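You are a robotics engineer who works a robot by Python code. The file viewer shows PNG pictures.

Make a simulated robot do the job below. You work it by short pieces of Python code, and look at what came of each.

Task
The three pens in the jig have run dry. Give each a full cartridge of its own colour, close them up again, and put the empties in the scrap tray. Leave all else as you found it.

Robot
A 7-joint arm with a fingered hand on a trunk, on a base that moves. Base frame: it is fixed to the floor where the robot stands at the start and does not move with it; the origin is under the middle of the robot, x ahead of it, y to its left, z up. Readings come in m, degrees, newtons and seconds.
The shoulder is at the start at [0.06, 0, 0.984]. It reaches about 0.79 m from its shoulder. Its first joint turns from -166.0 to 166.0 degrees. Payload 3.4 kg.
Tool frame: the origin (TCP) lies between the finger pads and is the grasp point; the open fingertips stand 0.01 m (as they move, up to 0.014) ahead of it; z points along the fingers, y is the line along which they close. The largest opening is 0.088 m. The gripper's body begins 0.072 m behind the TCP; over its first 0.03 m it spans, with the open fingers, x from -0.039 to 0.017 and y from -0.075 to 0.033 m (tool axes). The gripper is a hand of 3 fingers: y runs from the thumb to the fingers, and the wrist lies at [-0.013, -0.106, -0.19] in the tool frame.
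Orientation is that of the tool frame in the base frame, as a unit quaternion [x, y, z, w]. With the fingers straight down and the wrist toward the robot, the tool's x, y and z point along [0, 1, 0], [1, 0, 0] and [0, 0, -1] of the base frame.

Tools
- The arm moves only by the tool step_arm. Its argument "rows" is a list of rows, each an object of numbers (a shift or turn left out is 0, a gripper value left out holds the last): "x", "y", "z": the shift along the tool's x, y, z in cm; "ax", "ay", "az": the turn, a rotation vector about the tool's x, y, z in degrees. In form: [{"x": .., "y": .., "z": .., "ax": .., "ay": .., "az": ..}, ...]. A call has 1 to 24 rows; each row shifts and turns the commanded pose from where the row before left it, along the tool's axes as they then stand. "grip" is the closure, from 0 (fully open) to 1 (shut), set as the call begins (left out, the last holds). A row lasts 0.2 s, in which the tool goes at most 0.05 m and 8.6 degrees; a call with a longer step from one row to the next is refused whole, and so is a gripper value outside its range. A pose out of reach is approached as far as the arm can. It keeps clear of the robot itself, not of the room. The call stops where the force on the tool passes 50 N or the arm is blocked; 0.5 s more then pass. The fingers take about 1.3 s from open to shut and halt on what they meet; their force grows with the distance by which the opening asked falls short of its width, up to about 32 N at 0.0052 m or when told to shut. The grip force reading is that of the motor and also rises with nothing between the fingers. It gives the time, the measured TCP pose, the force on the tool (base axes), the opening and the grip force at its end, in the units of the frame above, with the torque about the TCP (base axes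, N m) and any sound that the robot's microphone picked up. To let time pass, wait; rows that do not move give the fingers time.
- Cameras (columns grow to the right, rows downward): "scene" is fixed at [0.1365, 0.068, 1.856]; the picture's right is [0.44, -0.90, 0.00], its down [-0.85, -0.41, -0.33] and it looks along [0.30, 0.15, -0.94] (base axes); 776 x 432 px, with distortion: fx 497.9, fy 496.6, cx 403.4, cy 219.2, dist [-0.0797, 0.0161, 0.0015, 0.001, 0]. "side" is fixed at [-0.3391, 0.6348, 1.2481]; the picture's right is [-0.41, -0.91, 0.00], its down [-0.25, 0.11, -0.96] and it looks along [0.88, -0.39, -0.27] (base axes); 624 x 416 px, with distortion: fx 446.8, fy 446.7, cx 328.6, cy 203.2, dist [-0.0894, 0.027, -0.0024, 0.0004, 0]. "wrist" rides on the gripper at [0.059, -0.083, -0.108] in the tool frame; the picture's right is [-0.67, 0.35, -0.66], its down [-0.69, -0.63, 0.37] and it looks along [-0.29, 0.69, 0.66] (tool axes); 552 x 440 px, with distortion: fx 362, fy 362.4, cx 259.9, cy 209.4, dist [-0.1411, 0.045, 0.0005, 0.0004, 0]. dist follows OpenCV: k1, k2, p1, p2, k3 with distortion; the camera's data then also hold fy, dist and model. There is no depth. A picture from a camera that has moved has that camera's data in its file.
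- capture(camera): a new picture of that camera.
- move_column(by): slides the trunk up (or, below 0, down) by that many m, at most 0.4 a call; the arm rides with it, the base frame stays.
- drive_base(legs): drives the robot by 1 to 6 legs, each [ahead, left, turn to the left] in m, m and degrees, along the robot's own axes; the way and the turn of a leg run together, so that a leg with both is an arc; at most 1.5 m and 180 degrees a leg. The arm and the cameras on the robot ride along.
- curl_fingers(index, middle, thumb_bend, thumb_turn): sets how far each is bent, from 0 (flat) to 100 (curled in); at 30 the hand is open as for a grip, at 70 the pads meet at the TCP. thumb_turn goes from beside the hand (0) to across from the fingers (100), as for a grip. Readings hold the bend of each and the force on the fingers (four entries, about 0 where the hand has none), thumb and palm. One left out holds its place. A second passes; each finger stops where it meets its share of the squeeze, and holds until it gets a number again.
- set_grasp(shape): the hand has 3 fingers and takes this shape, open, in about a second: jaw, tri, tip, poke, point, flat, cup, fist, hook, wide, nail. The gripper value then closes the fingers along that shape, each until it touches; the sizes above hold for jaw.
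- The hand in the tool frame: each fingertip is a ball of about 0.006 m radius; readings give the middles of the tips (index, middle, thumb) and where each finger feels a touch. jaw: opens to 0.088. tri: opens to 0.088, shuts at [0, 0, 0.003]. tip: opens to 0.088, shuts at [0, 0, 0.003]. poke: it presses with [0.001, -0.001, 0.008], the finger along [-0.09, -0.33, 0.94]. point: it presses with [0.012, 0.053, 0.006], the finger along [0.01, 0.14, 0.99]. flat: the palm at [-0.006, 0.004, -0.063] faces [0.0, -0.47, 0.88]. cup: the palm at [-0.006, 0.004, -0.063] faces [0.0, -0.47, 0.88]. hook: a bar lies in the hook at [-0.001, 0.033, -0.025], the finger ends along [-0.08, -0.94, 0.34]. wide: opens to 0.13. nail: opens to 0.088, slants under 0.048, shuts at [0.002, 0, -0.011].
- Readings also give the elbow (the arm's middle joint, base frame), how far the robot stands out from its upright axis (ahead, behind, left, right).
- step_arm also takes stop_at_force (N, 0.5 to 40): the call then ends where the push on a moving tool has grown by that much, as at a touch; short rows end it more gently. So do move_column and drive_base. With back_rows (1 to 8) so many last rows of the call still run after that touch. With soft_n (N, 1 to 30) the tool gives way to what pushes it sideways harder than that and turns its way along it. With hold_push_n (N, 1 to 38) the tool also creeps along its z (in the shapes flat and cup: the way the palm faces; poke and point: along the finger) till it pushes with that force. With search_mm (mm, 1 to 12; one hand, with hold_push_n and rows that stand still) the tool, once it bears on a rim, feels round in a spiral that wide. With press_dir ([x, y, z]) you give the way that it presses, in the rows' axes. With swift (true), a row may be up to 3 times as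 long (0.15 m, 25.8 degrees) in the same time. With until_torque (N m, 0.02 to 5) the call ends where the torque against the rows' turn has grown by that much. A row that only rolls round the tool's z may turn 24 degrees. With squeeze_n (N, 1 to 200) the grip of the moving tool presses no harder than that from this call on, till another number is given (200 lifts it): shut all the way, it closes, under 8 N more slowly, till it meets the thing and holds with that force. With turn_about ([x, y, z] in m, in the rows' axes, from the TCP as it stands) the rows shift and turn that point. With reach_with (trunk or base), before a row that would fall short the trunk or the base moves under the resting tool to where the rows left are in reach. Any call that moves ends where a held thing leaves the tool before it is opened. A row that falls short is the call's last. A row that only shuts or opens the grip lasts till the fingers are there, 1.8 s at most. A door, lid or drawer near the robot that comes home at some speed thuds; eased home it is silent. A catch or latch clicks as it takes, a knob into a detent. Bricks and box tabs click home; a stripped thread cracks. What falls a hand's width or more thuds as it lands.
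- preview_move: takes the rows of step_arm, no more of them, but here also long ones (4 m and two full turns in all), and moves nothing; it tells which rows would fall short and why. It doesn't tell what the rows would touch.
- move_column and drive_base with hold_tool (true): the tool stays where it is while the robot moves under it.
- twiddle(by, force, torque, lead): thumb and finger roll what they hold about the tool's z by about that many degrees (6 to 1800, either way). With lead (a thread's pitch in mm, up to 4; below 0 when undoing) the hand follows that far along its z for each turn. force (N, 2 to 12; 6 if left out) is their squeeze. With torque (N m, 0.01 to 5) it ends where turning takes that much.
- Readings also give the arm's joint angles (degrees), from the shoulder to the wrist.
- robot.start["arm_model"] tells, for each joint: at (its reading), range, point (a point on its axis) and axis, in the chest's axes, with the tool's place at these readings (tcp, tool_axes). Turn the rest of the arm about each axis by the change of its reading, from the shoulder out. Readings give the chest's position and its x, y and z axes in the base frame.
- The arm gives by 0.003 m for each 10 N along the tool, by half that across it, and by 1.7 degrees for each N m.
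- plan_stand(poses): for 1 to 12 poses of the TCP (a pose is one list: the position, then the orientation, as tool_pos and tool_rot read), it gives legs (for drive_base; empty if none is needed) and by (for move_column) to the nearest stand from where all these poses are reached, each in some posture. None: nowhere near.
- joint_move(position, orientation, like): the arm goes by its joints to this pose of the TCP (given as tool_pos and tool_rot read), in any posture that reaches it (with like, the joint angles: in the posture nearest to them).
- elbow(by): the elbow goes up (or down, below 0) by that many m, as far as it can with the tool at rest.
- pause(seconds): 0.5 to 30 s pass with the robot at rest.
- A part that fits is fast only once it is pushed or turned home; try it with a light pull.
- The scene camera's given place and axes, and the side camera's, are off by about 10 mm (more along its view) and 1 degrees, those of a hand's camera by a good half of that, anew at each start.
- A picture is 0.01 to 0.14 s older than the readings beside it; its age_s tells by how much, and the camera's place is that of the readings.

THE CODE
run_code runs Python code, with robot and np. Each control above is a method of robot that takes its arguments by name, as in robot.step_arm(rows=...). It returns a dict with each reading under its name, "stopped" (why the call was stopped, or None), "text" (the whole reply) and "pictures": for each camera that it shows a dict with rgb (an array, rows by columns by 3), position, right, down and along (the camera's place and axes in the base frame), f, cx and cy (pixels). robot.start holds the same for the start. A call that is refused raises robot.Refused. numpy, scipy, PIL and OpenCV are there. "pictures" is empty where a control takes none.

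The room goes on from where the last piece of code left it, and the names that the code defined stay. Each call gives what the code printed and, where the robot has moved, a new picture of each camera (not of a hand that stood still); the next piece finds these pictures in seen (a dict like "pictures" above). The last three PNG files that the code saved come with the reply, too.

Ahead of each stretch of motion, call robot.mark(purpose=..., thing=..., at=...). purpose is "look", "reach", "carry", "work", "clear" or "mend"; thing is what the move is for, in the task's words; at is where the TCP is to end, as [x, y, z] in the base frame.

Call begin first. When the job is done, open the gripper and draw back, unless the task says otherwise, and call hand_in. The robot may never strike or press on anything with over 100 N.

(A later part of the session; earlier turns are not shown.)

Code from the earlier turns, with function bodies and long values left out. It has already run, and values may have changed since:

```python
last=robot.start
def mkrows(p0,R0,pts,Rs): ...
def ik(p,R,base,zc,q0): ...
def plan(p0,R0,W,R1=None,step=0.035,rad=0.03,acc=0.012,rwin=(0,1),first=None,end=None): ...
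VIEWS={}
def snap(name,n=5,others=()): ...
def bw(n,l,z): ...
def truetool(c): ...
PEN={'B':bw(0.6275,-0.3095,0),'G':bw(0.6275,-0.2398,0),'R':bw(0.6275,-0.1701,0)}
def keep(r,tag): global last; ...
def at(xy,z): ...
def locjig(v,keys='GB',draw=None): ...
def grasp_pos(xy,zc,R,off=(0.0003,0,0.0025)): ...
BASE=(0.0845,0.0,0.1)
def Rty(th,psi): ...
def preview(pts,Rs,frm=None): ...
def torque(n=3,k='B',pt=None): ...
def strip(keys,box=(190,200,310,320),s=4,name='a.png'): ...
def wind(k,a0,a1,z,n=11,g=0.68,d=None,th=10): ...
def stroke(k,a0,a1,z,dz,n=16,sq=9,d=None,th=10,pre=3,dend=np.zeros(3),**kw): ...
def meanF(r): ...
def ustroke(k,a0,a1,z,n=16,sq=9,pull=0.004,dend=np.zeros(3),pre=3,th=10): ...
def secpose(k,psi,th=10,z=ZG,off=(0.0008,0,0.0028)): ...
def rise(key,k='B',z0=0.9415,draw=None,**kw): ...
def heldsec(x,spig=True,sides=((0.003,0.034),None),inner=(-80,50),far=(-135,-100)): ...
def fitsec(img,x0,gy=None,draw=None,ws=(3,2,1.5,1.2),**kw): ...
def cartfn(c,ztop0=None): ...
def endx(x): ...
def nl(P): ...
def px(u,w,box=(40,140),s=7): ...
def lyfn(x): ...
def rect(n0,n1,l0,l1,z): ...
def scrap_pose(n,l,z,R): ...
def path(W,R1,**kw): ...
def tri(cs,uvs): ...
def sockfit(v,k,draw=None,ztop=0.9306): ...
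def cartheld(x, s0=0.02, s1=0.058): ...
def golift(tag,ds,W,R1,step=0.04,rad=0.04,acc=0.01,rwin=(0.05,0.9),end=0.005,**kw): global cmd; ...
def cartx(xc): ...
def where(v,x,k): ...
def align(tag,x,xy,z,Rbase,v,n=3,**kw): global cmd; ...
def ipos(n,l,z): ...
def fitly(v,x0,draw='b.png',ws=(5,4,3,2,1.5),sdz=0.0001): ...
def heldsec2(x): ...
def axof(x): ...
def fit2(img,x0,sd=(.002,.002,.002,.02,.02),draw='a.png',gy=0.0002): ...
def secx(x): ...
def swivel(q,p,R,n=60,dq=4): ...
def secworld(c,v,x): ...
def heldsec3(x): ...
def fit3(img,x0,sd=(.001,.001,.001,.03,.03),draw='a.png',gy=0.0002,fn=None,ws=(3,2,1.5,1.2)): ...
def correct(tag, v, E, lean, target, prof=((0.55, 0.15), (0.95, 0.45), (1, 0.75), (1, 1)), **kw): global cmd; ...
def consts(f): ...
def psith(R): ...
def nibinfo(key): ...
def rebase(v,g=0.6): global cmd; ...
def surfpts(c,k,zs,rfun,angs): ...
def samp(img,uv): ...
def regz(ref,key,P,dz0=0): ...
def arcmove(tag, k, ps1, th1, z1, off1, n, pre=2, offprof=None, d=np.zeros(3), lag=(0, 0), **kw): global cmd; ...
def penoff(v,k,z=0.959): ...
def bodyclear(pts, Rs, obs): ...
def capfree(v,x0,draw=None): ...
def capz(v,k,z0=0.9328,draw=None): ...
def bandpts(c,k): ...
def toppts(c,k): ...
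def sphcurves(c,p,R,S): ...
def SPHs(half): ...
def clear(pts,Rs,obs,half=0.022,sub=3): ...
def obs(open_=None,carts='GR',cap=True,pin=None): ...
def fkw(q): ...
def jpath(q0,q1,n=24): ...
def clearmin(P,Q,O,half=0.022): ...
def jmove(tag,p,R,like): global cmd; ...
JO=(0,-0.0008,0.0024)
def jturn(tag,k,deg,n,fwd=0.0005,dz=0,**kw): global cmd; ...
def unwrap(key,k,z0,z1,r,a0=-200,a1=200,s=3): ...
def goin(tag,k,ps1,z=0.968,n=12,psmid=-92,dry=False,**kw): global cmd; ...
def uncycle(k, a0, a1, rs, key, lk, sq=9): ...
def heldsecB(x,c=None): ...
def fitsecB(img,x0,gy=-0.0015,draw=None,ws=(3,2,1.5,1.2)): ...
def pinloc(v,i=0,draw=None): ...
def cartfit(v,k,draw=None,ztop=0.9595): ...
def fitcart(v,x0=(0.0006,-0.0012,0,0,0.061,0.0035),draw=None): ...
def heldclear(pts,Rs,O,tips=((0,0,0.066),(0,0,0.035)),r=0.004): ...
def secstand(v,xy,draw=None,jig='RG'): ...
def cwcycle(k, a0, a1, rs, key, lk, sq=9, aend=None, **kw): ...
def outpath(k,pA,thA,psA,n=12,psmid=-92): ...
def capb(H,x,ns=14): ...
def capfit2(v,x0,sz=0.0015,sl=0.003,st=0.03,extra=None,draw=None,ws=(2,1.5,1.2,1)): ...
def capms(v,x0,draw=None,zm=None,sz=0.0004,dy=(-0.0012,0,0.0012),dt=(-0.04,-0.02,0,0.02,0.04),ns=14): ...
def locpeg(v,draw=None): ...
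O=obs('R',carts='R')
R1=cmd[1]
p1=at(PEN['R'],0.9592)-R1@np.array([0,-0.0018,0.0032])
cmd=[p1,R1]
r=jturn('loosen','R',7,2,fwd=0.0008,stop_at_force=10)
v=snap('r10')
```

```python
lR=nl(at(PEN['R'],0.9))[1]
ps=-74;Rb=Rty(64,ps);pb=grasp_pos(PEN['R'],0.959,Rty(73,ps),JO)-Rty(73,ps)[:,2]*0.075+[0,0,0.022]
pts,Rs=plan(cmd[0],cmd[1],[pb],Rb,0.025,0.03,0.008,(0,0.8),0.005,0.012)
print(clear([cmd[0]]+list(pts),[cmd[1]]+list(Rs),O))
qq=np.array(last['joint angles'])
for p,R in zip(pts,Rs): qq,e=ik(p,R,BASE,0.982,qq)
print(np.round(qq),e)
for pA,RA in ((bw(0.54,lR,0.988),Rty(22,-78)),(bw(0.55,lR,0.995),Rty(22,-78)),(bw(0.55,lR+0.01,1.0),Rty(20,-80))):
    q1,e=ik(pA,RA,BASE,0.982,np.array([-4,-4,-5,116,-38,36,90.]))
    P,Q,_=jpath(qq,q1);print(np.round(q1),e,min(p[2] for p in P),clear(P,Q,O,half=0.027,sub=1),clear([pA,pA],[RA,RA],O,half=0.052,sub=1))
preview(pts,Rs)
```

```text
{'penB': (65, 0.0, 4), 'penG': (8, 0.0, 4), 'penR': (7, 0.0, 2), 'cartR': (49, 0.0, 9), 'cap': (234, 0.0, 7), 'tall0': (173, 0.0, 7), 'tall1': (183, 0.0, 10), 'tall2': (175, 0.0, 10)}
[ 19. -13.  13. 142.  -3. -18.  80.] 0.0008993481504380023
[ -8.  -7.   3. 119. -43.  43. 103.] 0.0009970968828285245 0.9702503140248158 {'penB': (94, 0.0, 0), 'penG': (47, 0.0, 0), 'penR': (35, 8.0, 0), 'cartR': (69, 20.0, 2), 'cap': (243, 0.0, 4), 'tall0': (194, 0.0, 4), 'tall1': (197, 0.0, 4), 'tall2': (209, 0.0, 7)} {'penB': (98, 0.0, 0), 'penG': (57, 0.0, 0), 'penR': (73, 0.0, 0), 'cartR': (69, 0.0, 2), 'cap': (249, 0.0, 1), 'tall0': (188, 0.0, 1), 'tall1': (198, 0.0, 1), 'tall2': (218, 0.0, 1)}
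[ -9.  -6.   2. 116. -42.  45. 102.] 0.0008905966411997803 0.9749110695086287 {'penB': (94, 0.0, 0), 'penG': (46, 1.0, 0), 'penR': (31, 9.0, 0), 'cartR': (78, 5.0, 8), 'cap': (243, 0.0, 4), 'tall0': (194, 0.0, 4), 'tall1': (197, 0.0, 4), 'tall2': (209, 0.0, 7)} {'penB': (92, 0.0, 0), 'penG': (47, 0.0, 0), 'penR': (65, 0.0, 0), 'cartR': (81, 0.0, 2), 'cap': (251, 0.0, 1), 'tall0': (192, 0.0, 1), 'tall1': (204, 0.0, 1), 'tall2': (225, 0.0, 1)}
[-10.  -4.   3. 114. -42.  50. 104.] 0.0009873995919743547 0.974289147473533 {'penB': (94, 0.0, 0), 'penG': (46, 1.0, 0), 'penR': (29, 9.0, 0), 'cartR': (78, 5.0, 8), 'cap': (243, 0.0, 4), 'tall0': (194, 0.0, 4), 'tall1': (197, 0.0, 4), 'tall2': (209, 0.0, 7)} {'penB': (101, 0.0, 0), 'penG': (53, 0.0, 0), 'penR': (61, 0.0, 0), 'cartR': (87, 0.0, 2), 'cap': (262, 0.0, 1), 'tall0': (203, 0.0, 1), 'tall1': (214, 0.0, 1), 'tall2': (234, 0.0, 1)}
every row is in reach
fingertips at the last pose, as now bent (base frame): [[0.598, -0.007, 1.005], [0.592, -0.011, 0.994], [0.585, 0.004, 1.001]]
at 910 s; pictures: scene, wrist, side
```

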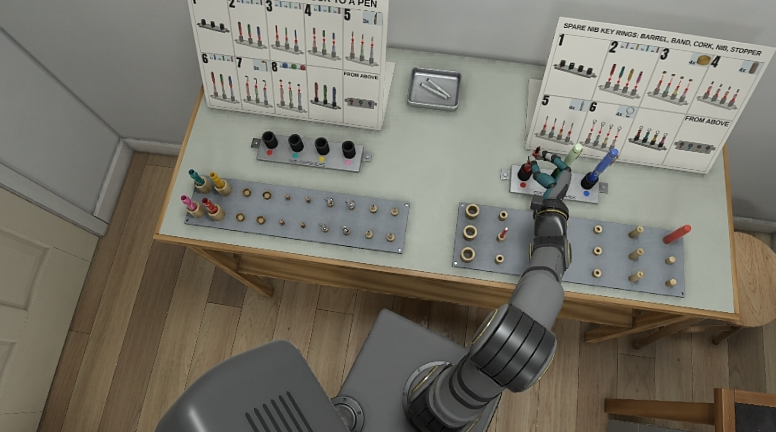

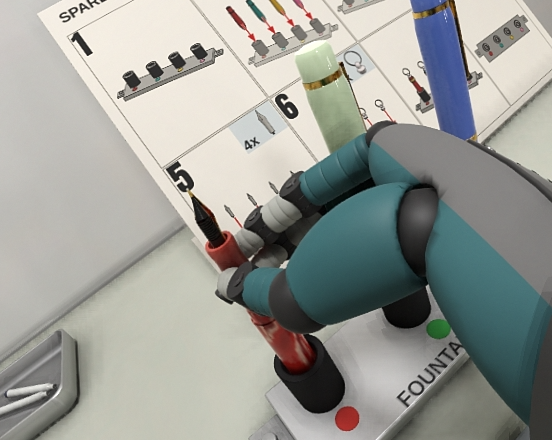

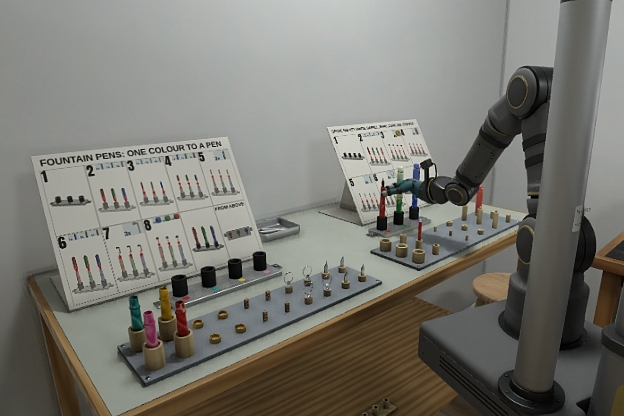

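```python
robot.mark(purpose='reach',thing='red pen section (upright pinch to unscrew it)',at=list(secpose('R',-135,10,0.968)[0]))
r=keep(robot.step_arm(rows=[dict(x=0)]+mkrows(cmd[0],cmd[1],pts,Rs),grip=0.68),'back');cmd=[pts[-1],Rs[-1]];print(r['joint angles'])
pA,RA=bw(0.55,lR,0.992),Rty(22,-78)
q1,e=ik(pA,RA,BASE,0.982,np.array([-4,-4,-5,116,-38,36,90.]))
P,Q,_=jpath(r['joint angles'],q1);c=clear(P,Q,O,half=0.024,sub=1);print(np.round(q1),c)
if not r['stopped'] and min(v_[0] for v_ in c.values())>20:
    r=jmove('wristDown',pA,RA,q1)
    r=keep(robot.set_grasp(shape='tip'),'tip')
    pts,Rs=goin('in','R',-135,dry=True)
    print(clear([cmd[0]]+pts[:3],[cmd[1]]+Rs[:3],O,half=0.045),clear([cmd[0]]+pts,[cmd[1]]+Rs,O,half=0.022))
    preview(pts,Rs)
    qq=np.array(r['joint angles'])
    for p,R in zip(pts,Rs): qq,e=ik(p,R,BASE,0.982,qq)
    for ps in np.arange(-135,46,15):
        p,R=secpose('R',ps,10,0.968);qq,e=ik(p,R,BASE,0.982,qq);print(ps,np.round(qq).astype(int),round(e,1),clear([p,p],[R,R],O,half=0.021,sub=1)['penG'])
```

```text
back | t 914.3 pos [0.5885, -0.0052, 1.0018] F [0.5, 0.2, -0.2] M [0.0, 0.02, 0.01] gap 0.0271 gf 0.0 stop None []
[14.4, -12.1, 9.3, 141.7, -1.2, -19.4, 76.8]
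[ -9.  -5.   2. 117. -42.  44. 103.] {'penB': (97, 0.0, 0), 'penG': (47, 0.0, 0), 'penR': (30, 9.0, 0), 'cartR': (74, 5.0, 8), 'cap': (243, 0.0, 4), 'tall0': (192, 0.0, 4), 'tall1': (196, 0.0, 4), 'tall2': (208, 0.0, 7)}
wristDown | t 916.1 pos [0.5763, 0.0105, 0.9929] F [-0.2, 0.6, -0.5] M [0.01, -0.02, -0.03] gap 0.0271 gf 0.1 stop None []
   q [0.3, -5.5, 10.5, 116.9, -41.0, 43.1, 102.0] err [0.7 0.3 0.9] [ 0.03 -0.1   0.16]
tip | t 917.0 pos [0.5762, 0.0106, 0.993] F [-0.7, -0.1, -0.1] M [0.0, 0.0, -0.01] gap 0.0861 gf 0.1 stop None []
{'penB': (84, 3.0, 0), 'penG': (24, 3.0, 0), 'penR': (40, 3.0, 0), 'cartR': (79, 0.0, 2), 'cap': (257, 0.0, 1), 'tall0': (197, 0.0, 1), 'tall1': (209, 0.0, 1), 'tall2': (229, 0.0, 1)} {'penB': (94, 6.0, 4), 'penG': (27, 6.3, 3), 'penR': (8, 7.3, 2), 'cartR': (84, 0.0, 2), 'cap': (274, 0.0, 3), 'tall0': (217, 0.0, 1), 'tall1': (227, 0.0, 1), 'tall2': (245, 0.0, 3)}
every row is in reach
fingertips at the last pose, as now bent (base frame): [[0.627, -0.008, 0.969], [0.637, 0.043, 1.006], [0.671, 0.08, 0.97]]
-135 [-14  50   7  41 -39 109 133] 0.0 (37, 0.0, 0)
-120 [-12  39   9  59 -42  95 126] 0.0 (34, 0.0, 0)
-105 [ -9  31  11  72 -44  83 117] 0.0 (28, 0.0, 4)
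-90 [ -6  24  13  82 -45  70 107] 0.0 (23, 0.0, 4)
-75 [ -1  18  14  90 -44  58  94] 0.0 (19, 0.0, 4)
-60 [  4  14  16  96 -39  46  78] 0.0 (17, 0.0, 4)
-45 [ 12  12  20  98 -29  37  55] 0.0 (18, 0.0, 4)
-30 [ 24  13  28  98 -13  32  26] 0.0 (22, 0.0, 4)
-15 [36 17 39 95  0 34 -1] 0.0 (22, 0.0, 7)
0 [ 43  24  47  90   5  41 -21] 0.0 (20, 1.0, 7)
15 [ 44  32  51  82   4  50 -36] 0.0 (19, 0.0, 7)
30 [ 42  41  53  71   2  62 -47] 0.0 (19, 0.0, 8)
45 [ 36  49  54  58  -1  76 -58] 0.0 (15, 0.0, 8)
at 917 s; pictures: scene, wrist, side
```

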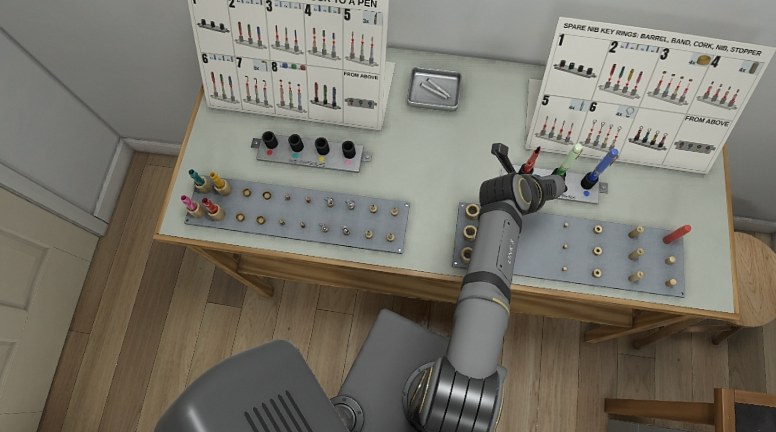

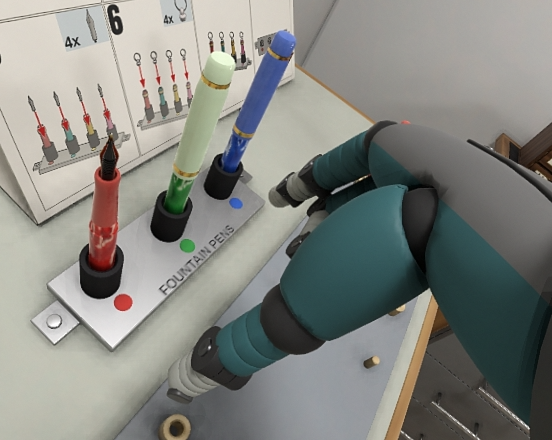

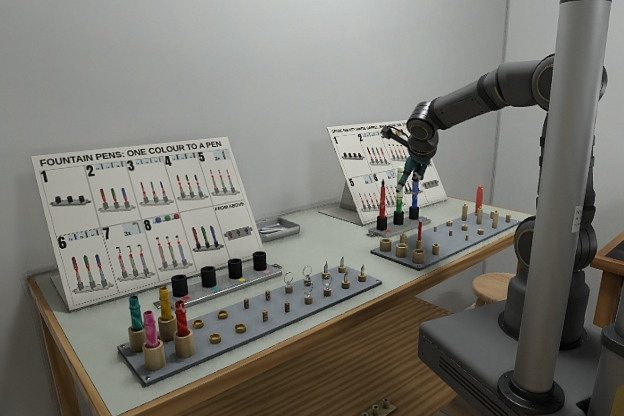

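```python
r=goin('in','R',-130,grip=0.66)
v=snap('s0');v['k']='R';locjig(v,'RG',draw='b.png');rebase(v,0.5)
x=rise('s0','R',0.9412,draw='a.png')
p,R=truetool(v['true']);print(R.T@(at(PEN['R'],0.968)-p)*1000)
```

```text
in | t 919.9 pos [0.649, 0.0353, 0.9715] F [0.6, 0.2, 0.4] M [0.02, 0.01, 0.03] gap 0.0298 gf 0.1 stop None []
   q [-13.3, 46.0, 7.0, 47.4, -39.5, 103.8, 130.4] [0.0, 0.0, 0.0, 0.0, 0.1, 0.1]
loc [ 1.24  1.55  0.67 -0.    0.01] (89, 96, 0.12) true [0.6484 0.0332 0.9717] true-cmd [ 0.38 -1.72  1.11] [-0.12 -0.08  0.14]
s0 [-0.03 -0.1  -1.96] -0.14 [0.15 0.19 0.33] (54, 54, 0.26)
[-0.372  -1.4576  3.7198]
at 920 s; pictures: scene, wrist, side, b.png, a.png
```

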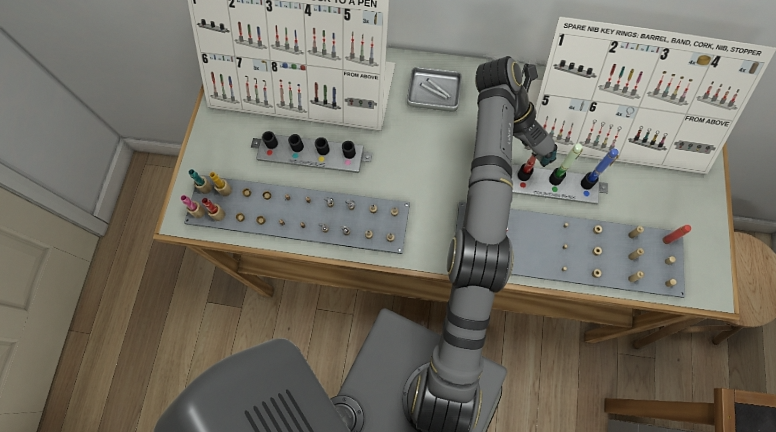

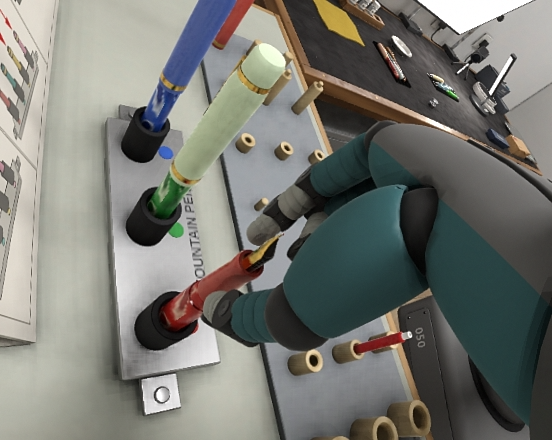

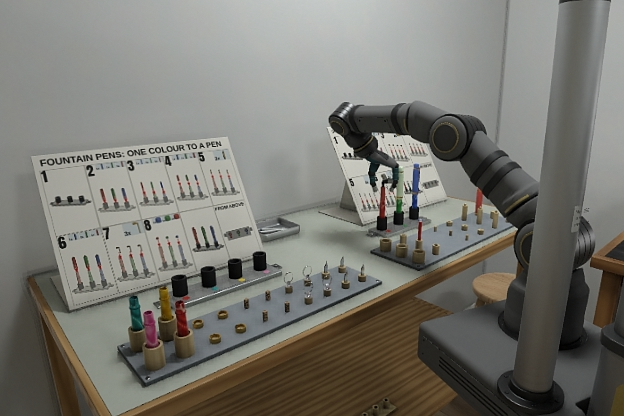

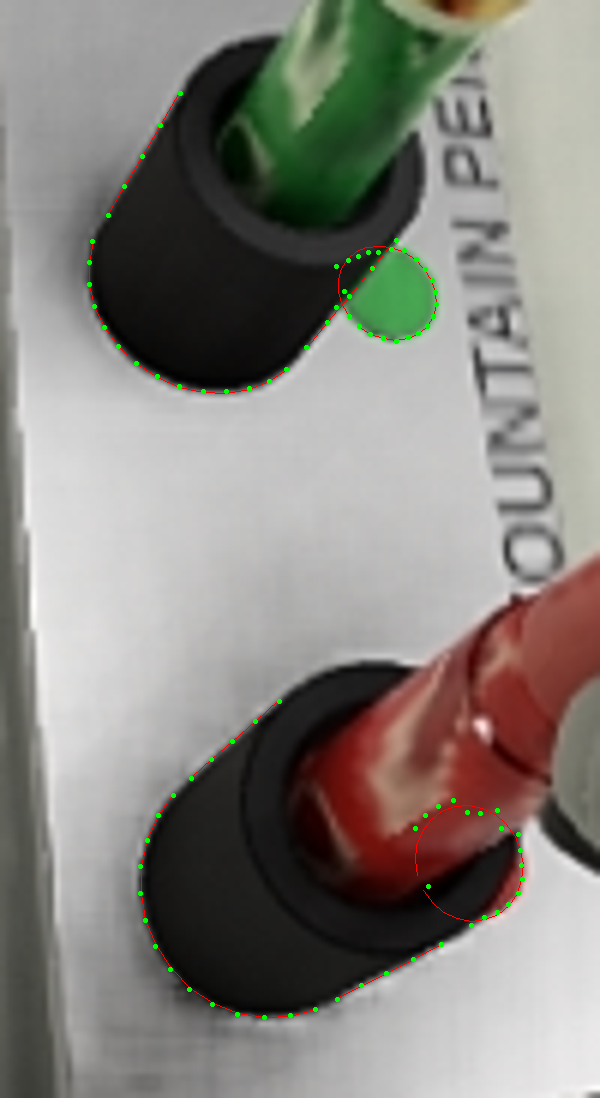

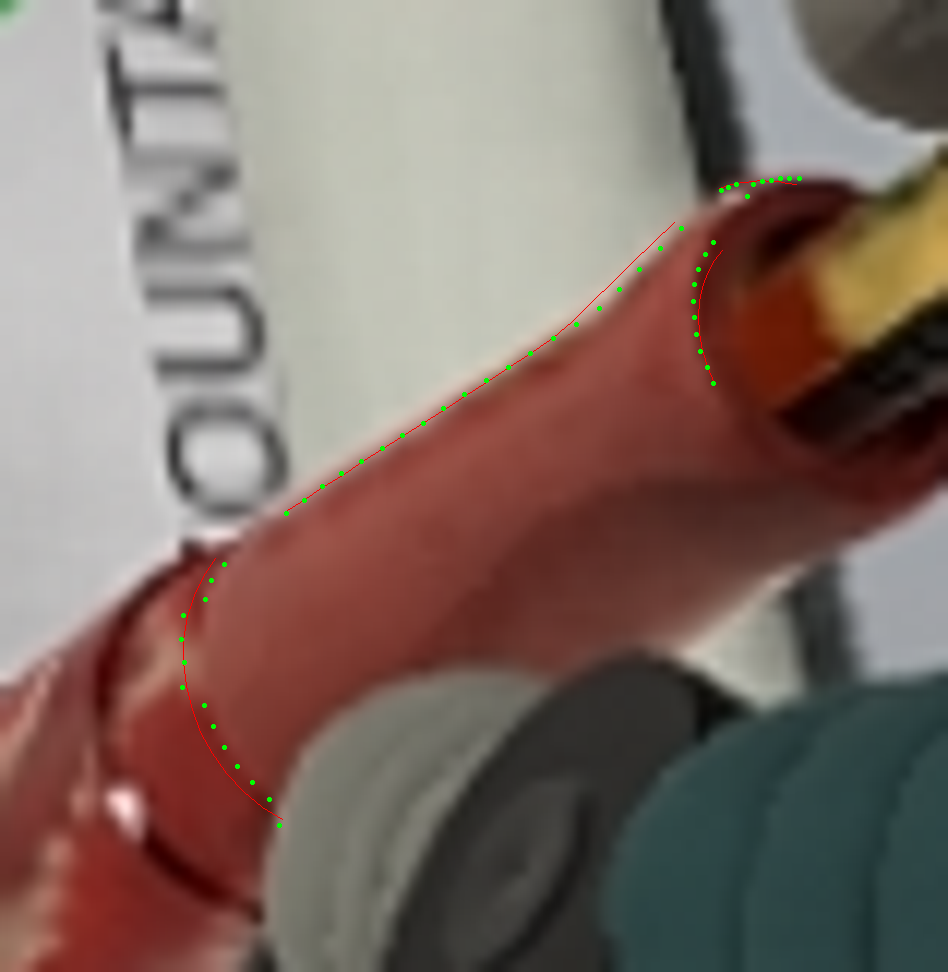

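```python
robot.mark(purpose='work',thing='red pen section (unscrew)',at=list(secpose('R',40,10,0.968)[0]))
r=stroke('R',-130,40,0.9675,0.0006,n=20,sq=9,pre=4)
v=snap('s0e');v['k']='R'
ok=not(r['stopped'] or 'short' in r['text'] or np.linalg.norm(r['wrist_force'])>7)
if ok:
    r=wind('R',40,-130,0.9678,n=14)
    v=snap('s1');v['k']='R';locjig(v,'RG');rebase(v,0.5)
    strip(['s0','s0e','s1'],(180,200,310,330),5)
```

```text
stroke | t 925.0 pos [0.6514, 0.0352, 0.9704] F [3.3, 2.0, 0.6] M [0.0, 0.0, -0.03] gap 0.0069 gf 8.9 stop None []
   err [ 1.1  1.5 -0.3] [ 0.6 -0.4 -0.2] q [37.4, 45.4, 51.2, 63.2, 2.9, 70.2, -55.8] tips [[0.0021, 0.0094, 0.0043], [0.002, -0.0103, 0.0017]] ff [10.3, 0.0, 0.0, 0.1, 6.9, 0.0]
wind | t 929.4 pos [0.6469, 0.0361, 0.9692] F [0.8, -0.6, 0.4] M [0.03, 0.01, -0.03] gap 0.0288 gf 0.0 stop None []
   err [-1.2  1.2 -1.2] [ 0.1  0.2 -0.2] q [-13.4, 45.6, 6.6, 48.5, -38.8, 103.4, 130.8] tips [[0.0002, 0.0207, 0.0026], [0.0002, -0.0203, 0.0022]] ff [0.0, 0.0, 0.0, 0.1, 0.0, 0.0]
loc [-0.6   1.87  0.73  0.05  0.02] (88, 96, 0.11) true [0.6468 0.0334 0.9702] true-cmd [-1.23 -1.47 -0.18] [ 0.12  0.12 -0.17]
at 929 s; pictures: scene, wrist, side, a.png
```

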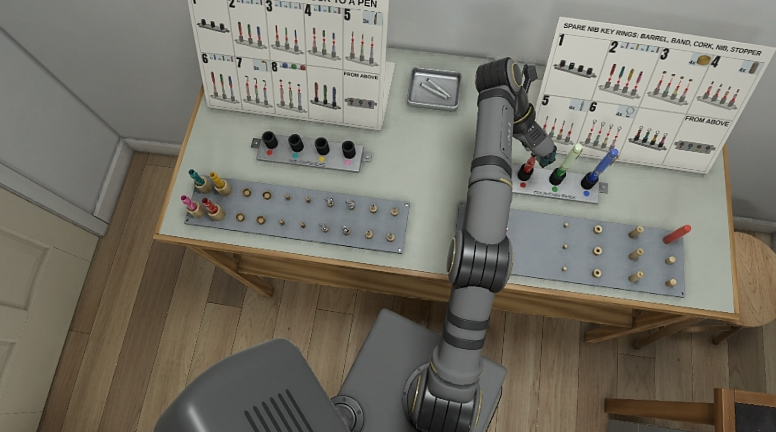

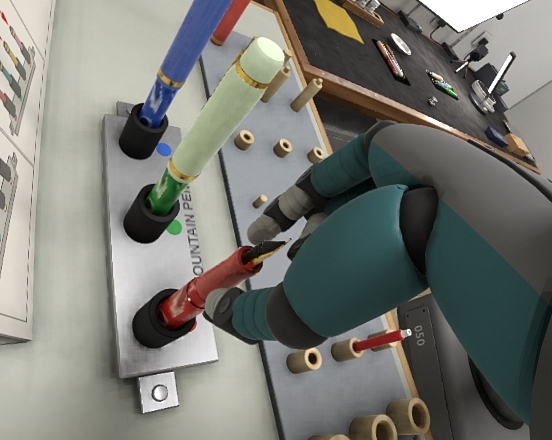

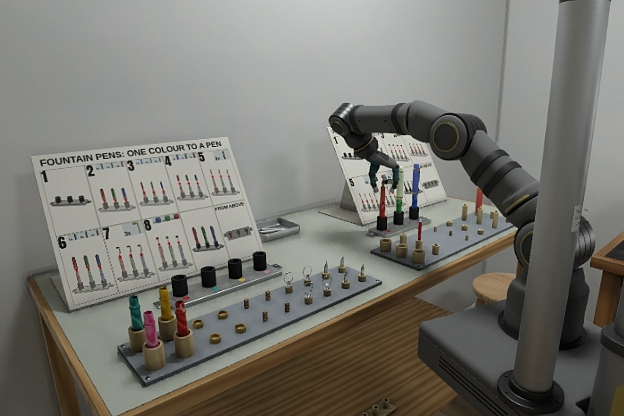

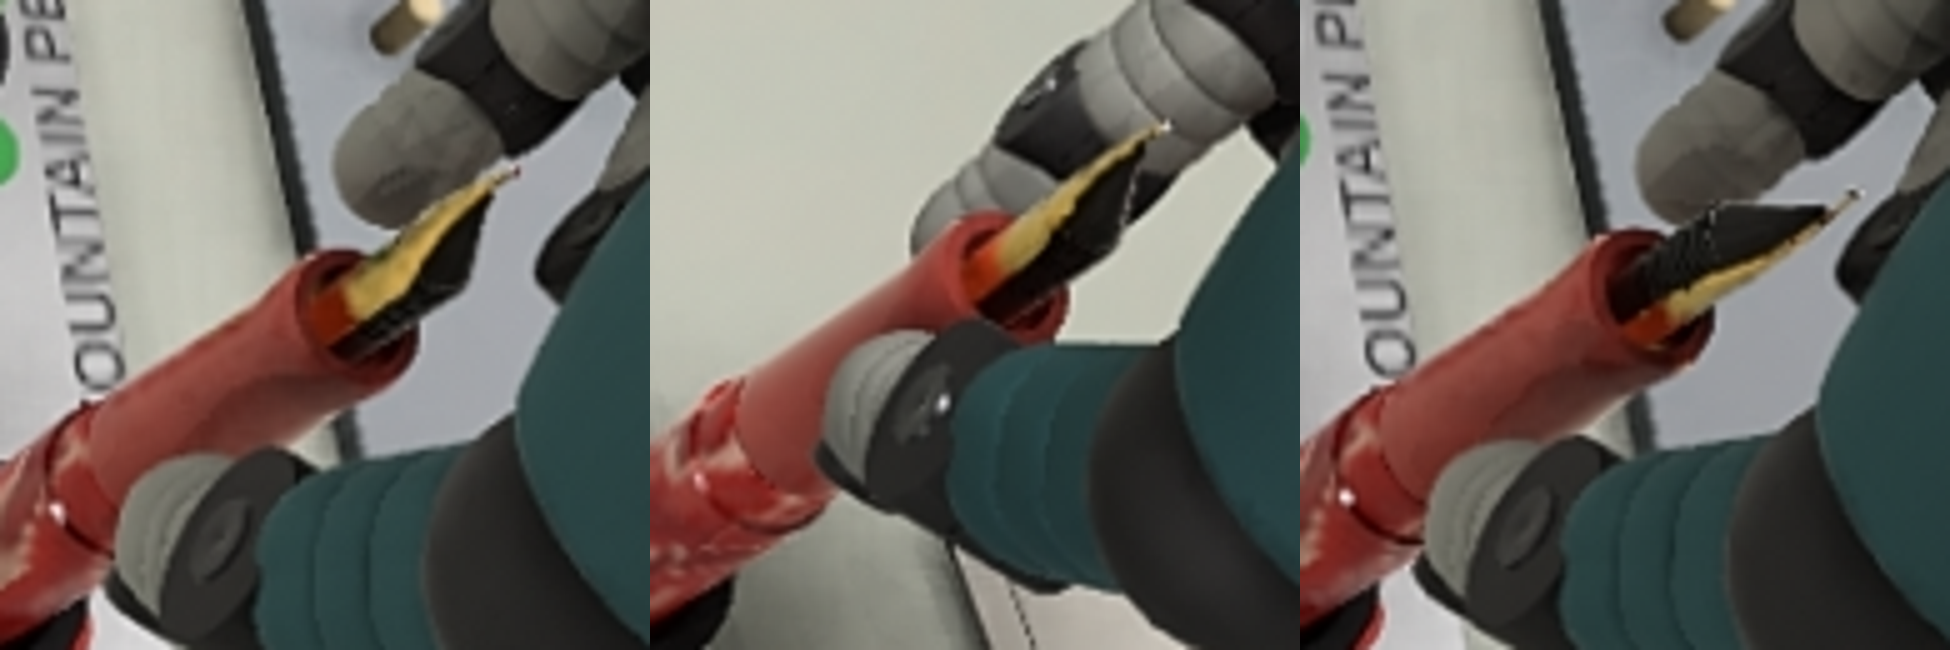

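```python
def redcycle(rs,key,sq=9):
    z=0.9672+rs
    robot.mark(purpose='work',thing='red pen section (unscrew)',at=list(secpose('R',40,10,z)[0]))
    r=stroke('R',-130,40,z,0.0007,n=20,sq=sq,pre=4)
    v=snap(key+'e',3);v['k']='R'
    if r['stopped'] or 'short' in r['text'] or np.linalg.norm(r['wrist_force'])>7: print(r['text'][:300]);return False
    r=wind('R',40,-130,z+0.00055,n=14)
    if r['stopped'] or 'short' in r['text']: print(r['text'][:300]);return False
    v=snap(key);v['k']='R';locjig(v,'RG');rebase(v,0.5);return True
rs=0.0006
for i in (2,3,4):
    if not redcycle(rs,'s%d'%i): break
    rs+=0.00055
strip(['s1','s2','s3','s4'],(190,215,310,315),4)
```

```text
stroke | t 934.7 pos [0.6508, 0.0358, 0.9699] F [0.6, 2.8, 1.1] M [0.03, 0.0, 0.0] gap 0.0072 gf 9.1 stop None []
   err [ 0.5  2.1 -1.2] [ 0.3 -0.2  0.1] q [36.9, 45.4, 50.7, 62.8, 2.9, 70.5, -56.0] tips [[0.0017, 0.0095, 0.0037], [0.0003, -0.0111, 0.0017]] ff [10.6, 0.1, 0.0, 0.1, 7.5, 0.1]
wind | t 939.2 pos [0.6474, 0.0363, 0.9695] F [-0.3, 0.4, 0.6] M [0.0, 0.03, -0.02] gap 0.0284 gf 0.0 stop None []
   err [-0.7  1.4 -1.5] [0.2 0.  0.1] q [-13.9, 45.8, 5.8, 47.9, -38.4, 103.4, 130.2] tips [[-0.0001, 0.0196, 0.0036], [-0.0003, -0.0204, 0.0019]] ff [0.1, 0.1, 0.0, 0.0, 0.0, 0.0]
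loc [ 1.01  1.26  0.56  0.07 -0.  ] (89, 96, 0.11) true [0.6475 0.0341 0.9698] true-cmd [-0.57 -0.75 -1.16] [0.06 0.15 0.15]
stroke | t 944.7 pos [0.65, 0.0346, 0.971] F [0.8, 3.3, -0.3] M [0.03, 0.03, -0.01] gap 0.0066 gf 8.9 stop None []
   err [-0.3  0.9 -0.7] [ 0.1 -0.   0.1] q [35.7, 44.8, 48.5, 62.4, 4.5, 70.9, -56.7] tips [[0.0005, 0.0097, 0.0045], [0.0007, -0.0109, 0.0014]] ff [10.1, 0.0, 0.0, 0.1, 7.2, 0.1]
wind | t 949.0 pos [0.648, 0.0351, 0.9695] F [0.3, -0.4, 0.3] M [-0.01, 0.01, 0.01] gap 0.0304 gf 0.1 stop None []
   err [-0.1  0.2 -2. ] [ 0.1  0.3 -0.3] q [-14.3, 46.1, 4.9, 47.5, -37.7, 103.7, 130.2] tips [[0.0005, 0.0197, 0.0025], [0.0002, -0.0213, 0.0016]] ff [0.1, 0.0, 0.1, 0.1, 0.0, 0.0]
loc [-0.29  1.2   0.65  0.08  0.01] (89, 96, 0.11) true [0.6473 0.0341 0.97  ] true-cmd [-0.76 -0.73 -1.5 ] [ 0.12  0.28 -0.24]
stroke | t 954.2 pos [0.6517, 0.0341, 0.9708] F [1.7, 0.1, 0.7] M [-0.01, -0.01, -0.01] gap 0.0079 gf 4.1 stop None []
   err [ 1.4  0.4 -1.4] [ 0.4 -0.1  0.1] q [35.6, 44.4, 47.8, 62.6, 5.4, 70.9, -57.1] tips [[0.0006, 0.0115, 0.0036], [0.0018, -0.0097, 0.0019]] ff [4.2, 0.0, 0.0, 0.0, 3.1, 0.0]
wind | t 959.0 pos [0.6479, 0.0351, 0.9711] F [-0.6, 0.2, 0.2] M [0.02, 0.01, 0.02] gap 0.0263 gf 0.0 stop None []
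   err [-0.2  0.2 -1. ] [ 0.2  0.  -0.1] q [-14.6, 45.7, 4.2, 47.9, -37.4, 103.2, 129.9] tips [[-0.0005, 0.0204, 0.0044], [0.0005, -0.0206, 0.0034]] ff [0.0, 0.0, 0.0, 0.0, 0.0, 0.0]
loc [ 0.83  1.26  0.26  0.01 -0.01] (87, 96, 0.11) true [0.6472 0.0343 0.9708] true-cmd [-0.81 -0.58 -1.25] [0.09 0.11 0.23]
at 959 s; pictures: scene, wrist, side, a.png
```

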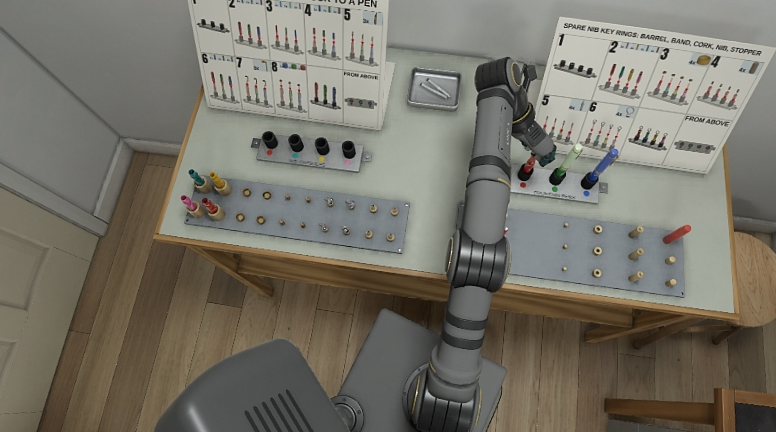

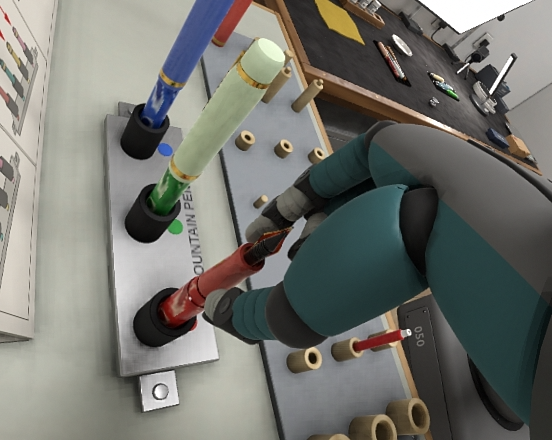

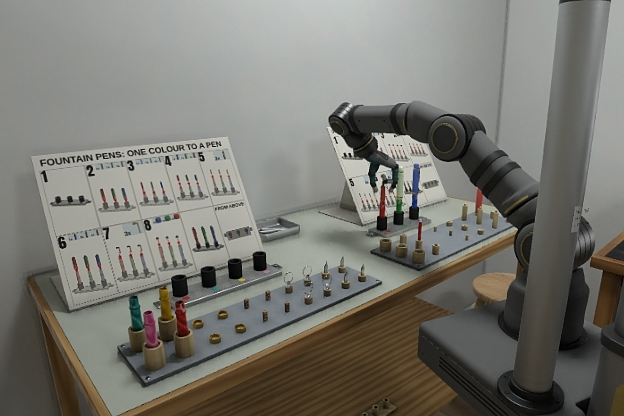

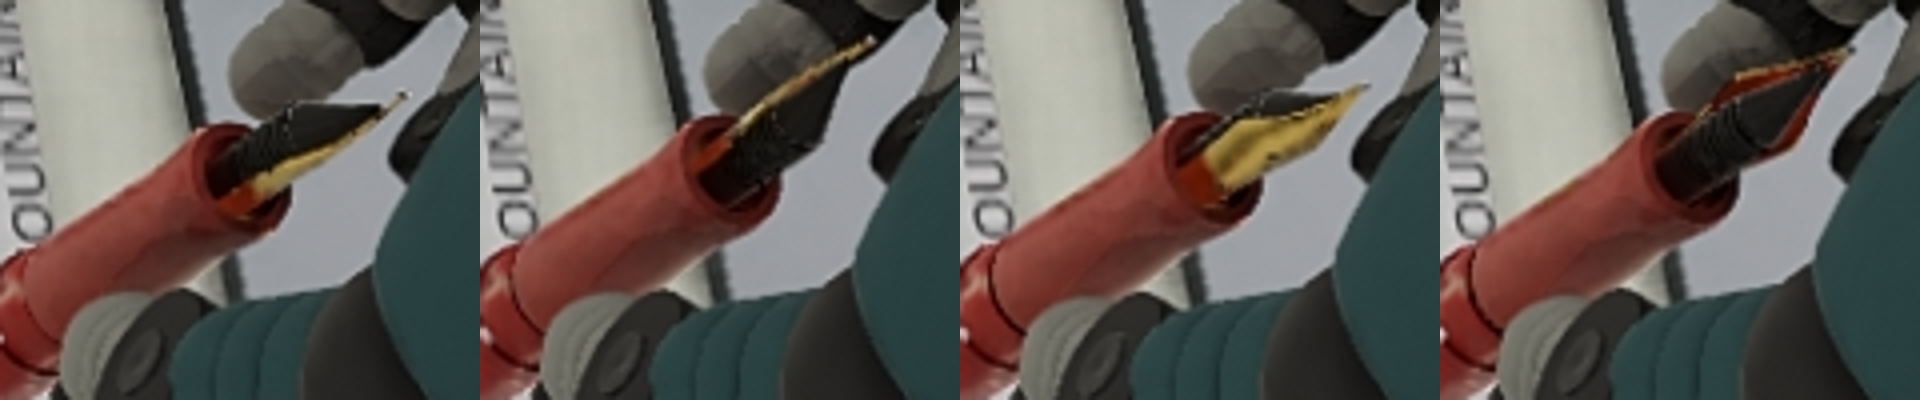

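```python
for i in (5,6,7):
    if not redcycle(rs,'s%d'%i): break
    rs+=0.00055
strip(['s4','s5','s6','s7'],(190,215,310,315),4)
```

```text
stroke | t 964.2 pos [0.6502, 0.0364, 0.9721] F [1.1, 3.9, 0.9] M [0.06, -0.01, -0.01] gap 0.0039 gf 9.0 stop None []
   err [-0.1  2.7 -0.7] [ 0.2  0.1 -0. ] q [35.0, 43.9, 46.9, 62.6, 6.1, 71.0, -57.0] tips [[0.002, 0.0079, 0.0041], [0.0009, -0.0103, 0.0025]] ff [10.9, 0.1, 0.0, 0.1, 7.2, 0.1]
wind | t 969.0 pos [0.6481, 0.0357, 0.9699] F [0.4, -0.5, -0.5] M [0.02, -0.03, -0.01] gap 0.028 gf 0.0 stop None []
   err [ 0.   0.8 -2.7] [ 0.1  0.2 -0.2] q [-15.1, 45.8, 2.9, 47.8, -36.5, 103.1, 129.7] tips [[0.0009, 0.0198, 0.0029], [0.0003, -0.0205, 0.0021]] ff [0.1, 0.0, 0.0, 0.0, 0.1, 0.0]
loc [ 2.05  1.31  0.02  0.03 -0.  ] (89, 96, 0.11) true [0.6476 0.0337 0.97  ] true-cmd [-0.45 -1.22 -2.57] [-0.    0.17 -0.04]
stroke | t 974.2 pos [0.651, 0.0344, 0.9722] F [2.8, 2.0, -0.2] M [0.03, -0.01, -0.02] gap 0.0062 gf 9.0 stop None []
   err [ 0.7  0.7 -1.1] [ 0.7 -0.2  0. ] q [34.5, 43.5, 45.2, 62.3, 7.9, 71.3, -58.2] tips [[0.0018, 0.0085, 0.0036], [0.0019, -0.0098, 0.002]] ff [10.6, 0.0, 0.1, 0.1, 6.8, 0.1]
wind | t 978.6 pos [0.648, 0.0363, 0.9713] F [0.3, 0.7, 0.6] M [0.02, 0.02, 0.01] gap 0.0298 gf 0.1 stop None []
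   err [-0.1  1.4 -1.9] [ 0.2  0.  -0.2] q [-15.4, 45.9, 2.5, 47.2, -36.2, 103.3, 129.3] tips [[0.0001, 0.0204, 0.0034], [0.0003, -0.0204, 0.0019]] ff [0.0, 0.0, 0.0, 0.1, 0.0, 0.1]
loc [0.53 1.65 0.38 0.03 0.01] (89, 96, 0.11) true [0.6476 0.0343 0.9719] true-cmd [-0.46 -0.56 -1.25] [ 0.15 -0.   -0.02]
stroke | t 983.9 pos [0.6519, 0.0353, 0.973] F [-0.1, 2.1, 0.1] M [0.05, -0.02, 0.01] gap 0.0082 gf 8.3 stop None []
   err [ 1.6  1.6 -0.9] [ 0.3 -0.3 -0.3] q [34.2, 43.1, 44.5, 62.7, 8.4, 70.8, -58.4] tips [[0.0021, 0.009, 0.0038], [0.001, -0.0097, 0.0016]] ff [9.6, 0.0, 0.1, 0.0, 6.8, 0.0]
wind | t 988.5 pos [0.6489, 0.034, 0.974] F [0.1, -0.4, 0.1] M [0.0, 0.04, 0.0] gap 0.0289 gf 0.0 stop None []
   err [ 0.8 -0.9  0.3] [-0.2  0.1  0. ] q [-15.5, 45.9, 2.1, 47.1, -36.2, 103.4, 128.9] tips [[0.0002, 0.0205, 0.0028], [-0.0001, -0.0208, 0.0019]] ff [0.0, 0.1, 0.0, 0.0, 0.1, 0.1]
loc [ 0.43  1.46  0.99  0.04 -0.  ] (87, 96, 0.1) true [0.6476 0.033  0.9727] true-cmd [-0.42 -1.91 -0.99] [-0.12  0.36  0.14]
at 988 s; pictures: scene, wrist, side, a.png
```

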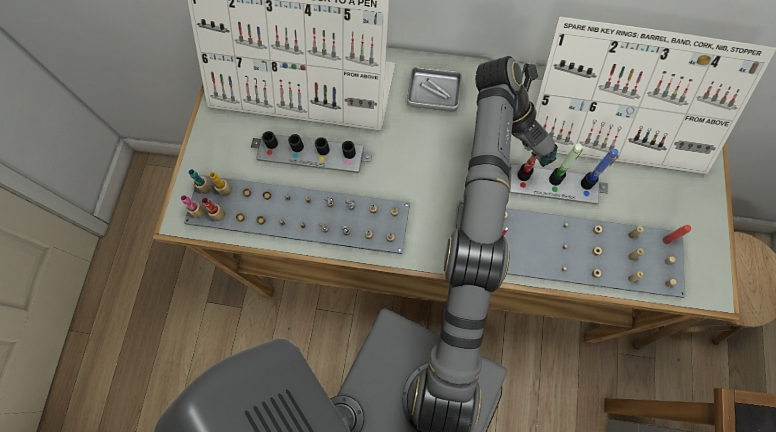

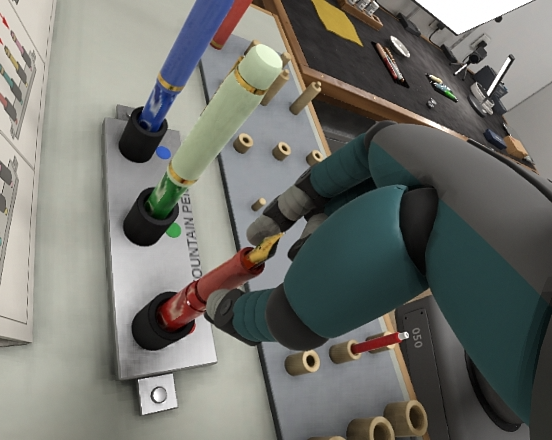

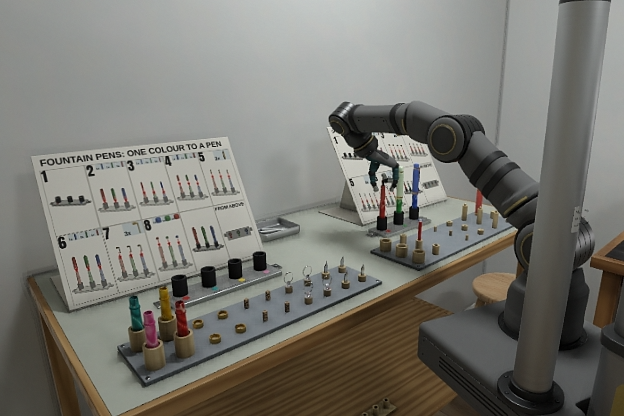

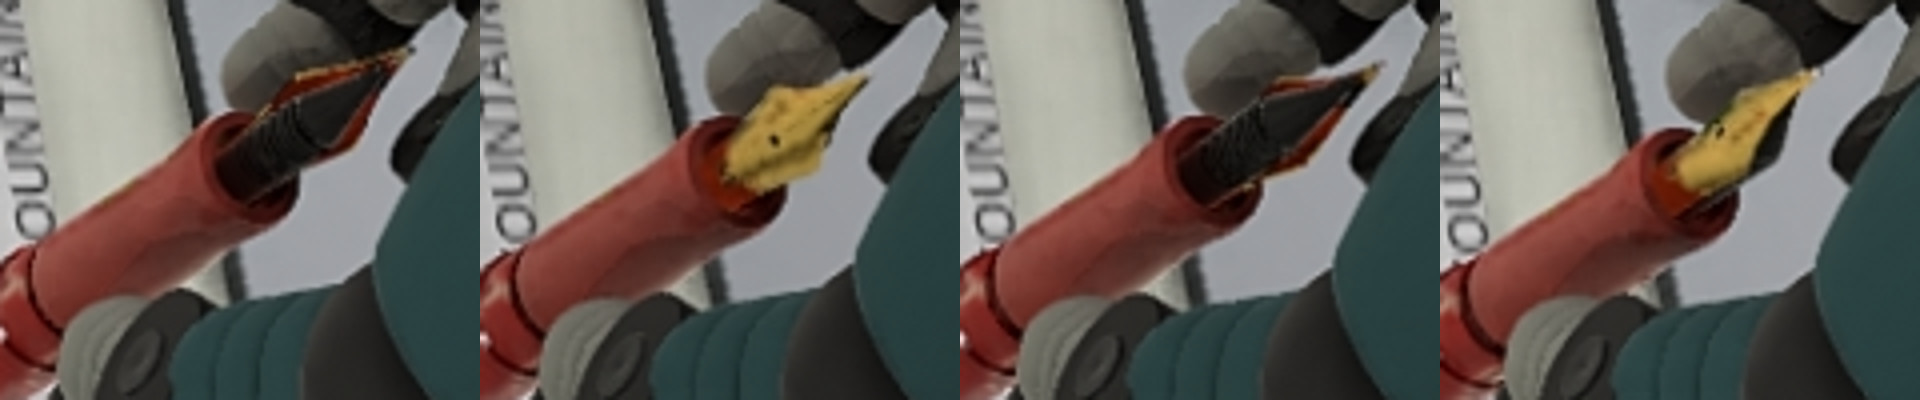

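```python
ok=redcycle(rs,'s8');rs+=0.00055
strip(['s0','s8','s8e'],(160,215,310,345),4)
```

```text
stroke | t 993.7 pos [0.6512, 0.0359, 0.9733] F [1.3, 3.0, -0.1] M [0.05, 0.01, -0.03] gap 0.0071 gf 8.9 stop None []
   err [ 0.9  2.2 -1.1] [ 0.3 -0.2 -0.2] q [33.5, 42.7, 43.2, 62.6, 9.4, 71.0, -58.7] tips [[0.0033, 0.009, 0.0046], [-0.0013, -0.0106, 0.0026]] ff [10.4, 0.1, 0.0, 0.1, 7.2, 0.0]
wind | t 998.1 pos [0.6498, 0.0353, 0.9715] F [-0.3, -0.4, -0.8] M [-0.01, -0.01, 0.0] gap 0.0299 gf 0.0 stop None []
   err [ 1.7  0.4 -2.8] [ 0.1 -0.2 -0.1] q [-15.9, 45.6, 1.1, 47.7, -35.4, 102.6, 129.1] tips [[0.0009, 0.0207, 0.0028], [-0.0001, -0.0214, 0.0018]] ff [0.1, 0.0, 0.0, 0.1, 0.0, 0.1]
loc [-0.81  1.97 -0.14  0.05  0.03] (87, 96, 0.09) true [0.6486 0.0333 0.9725] true-cmd [ 0.53 -1.54 -1.74] [ 0.17 -0.08  0.06]
at 998 s; pictures: scene, wrist, side, a.png
```

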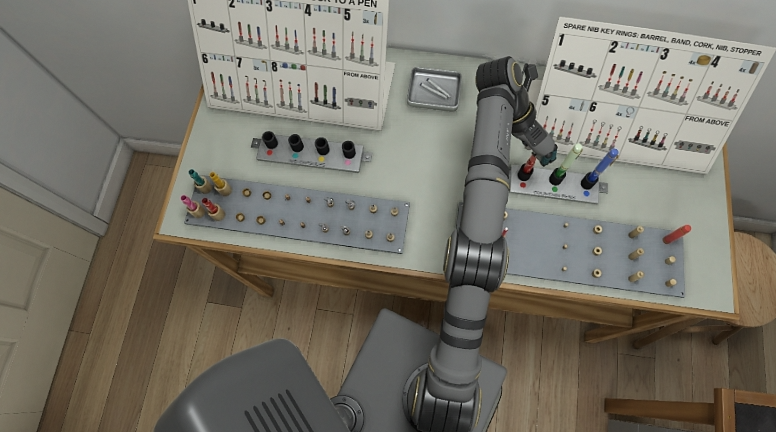

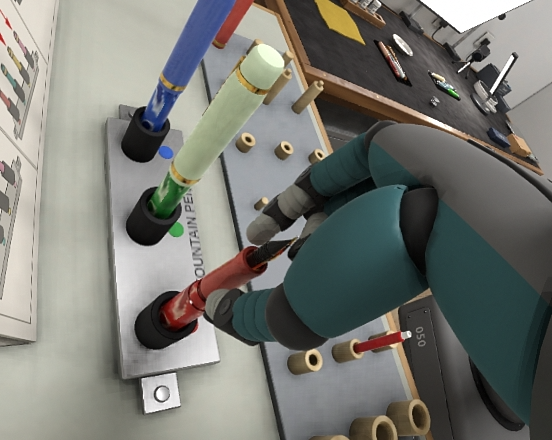

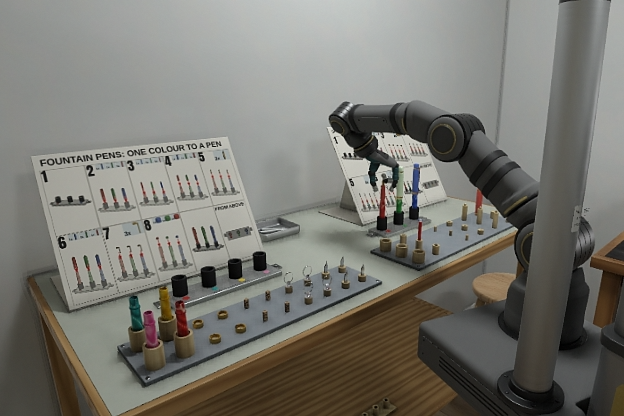

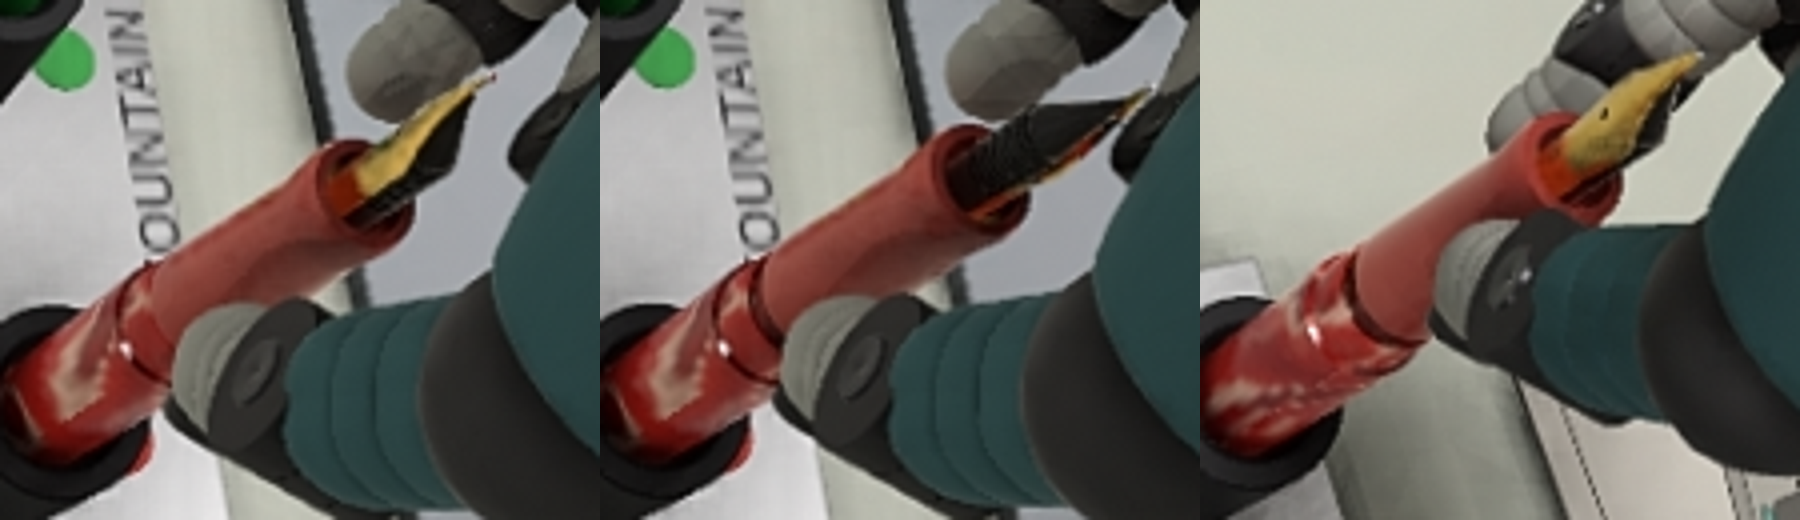

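```python
for k,z0 in (('s0',0.941),('s2',0.942),('s4',0.943),('s6',0.944),('s7',0.9448),('s8',0.9455)):
    x=rise(k,'R',z0,draw='a.png',sides=((0.004,0.034),None),foot=(-75,20),far=(-135,-100),inner=None)
for k,z0 in (('g13',0.941),('h6',0.9445),('h7',0.945),('h8',0.9455)):
    x=rise(k,'G',z0,draw='b.png',sides=((0.004,0.034),None),foot=(-75,20),far=(-135,-100),inner=None);print(VIEWS[k]['r']['clock'])
```

```text
s0 [-0.21  0.14 -0.75] 0.05 [0.14 0.19 0.36] (44, 44, 0.24)
s2 [-0.17  0.01  0.16] 0.1 [0.13 0.19 0.35] (44, 44, 0.22)
s4 [-0.09  0.18  1.49] 0.11 [0.13 0.19 0.36] (44, 44, 0.15)
s6 [-0.21  0.18  2.07] 0.09 [0.13 0.19 0.36] (44, 44, 0.18)
s7 [0.05 0.2  2.73] 0.05 [0.14 0.19 0.36] (44, 44, 0.14)
s8 [0.08 0.17 3.31] 0.07 [0.14 0.19 0.35] (44, 44, 0.13)
g13 [-0.08  0.21 -0.44] -0.05 [0.14 0.19 0.36] (43, 44, 0.13)
592.8
h6 [0.03 0.22 2.58] -0.03 [0.13 0.19 0.35] (44, 44, 0.19)
661.4
h7 [-0.04  0.35  3.19] -0.02 [0.14 0.19 0.36] (44, 44, 0.17)
671.2
h8 [0.13 0.35 3.74] -0.07 [0.13 0.19 0.35] (44, 44, 0.13)
680.7
at 998 s; pictures: a.png, b.png
```

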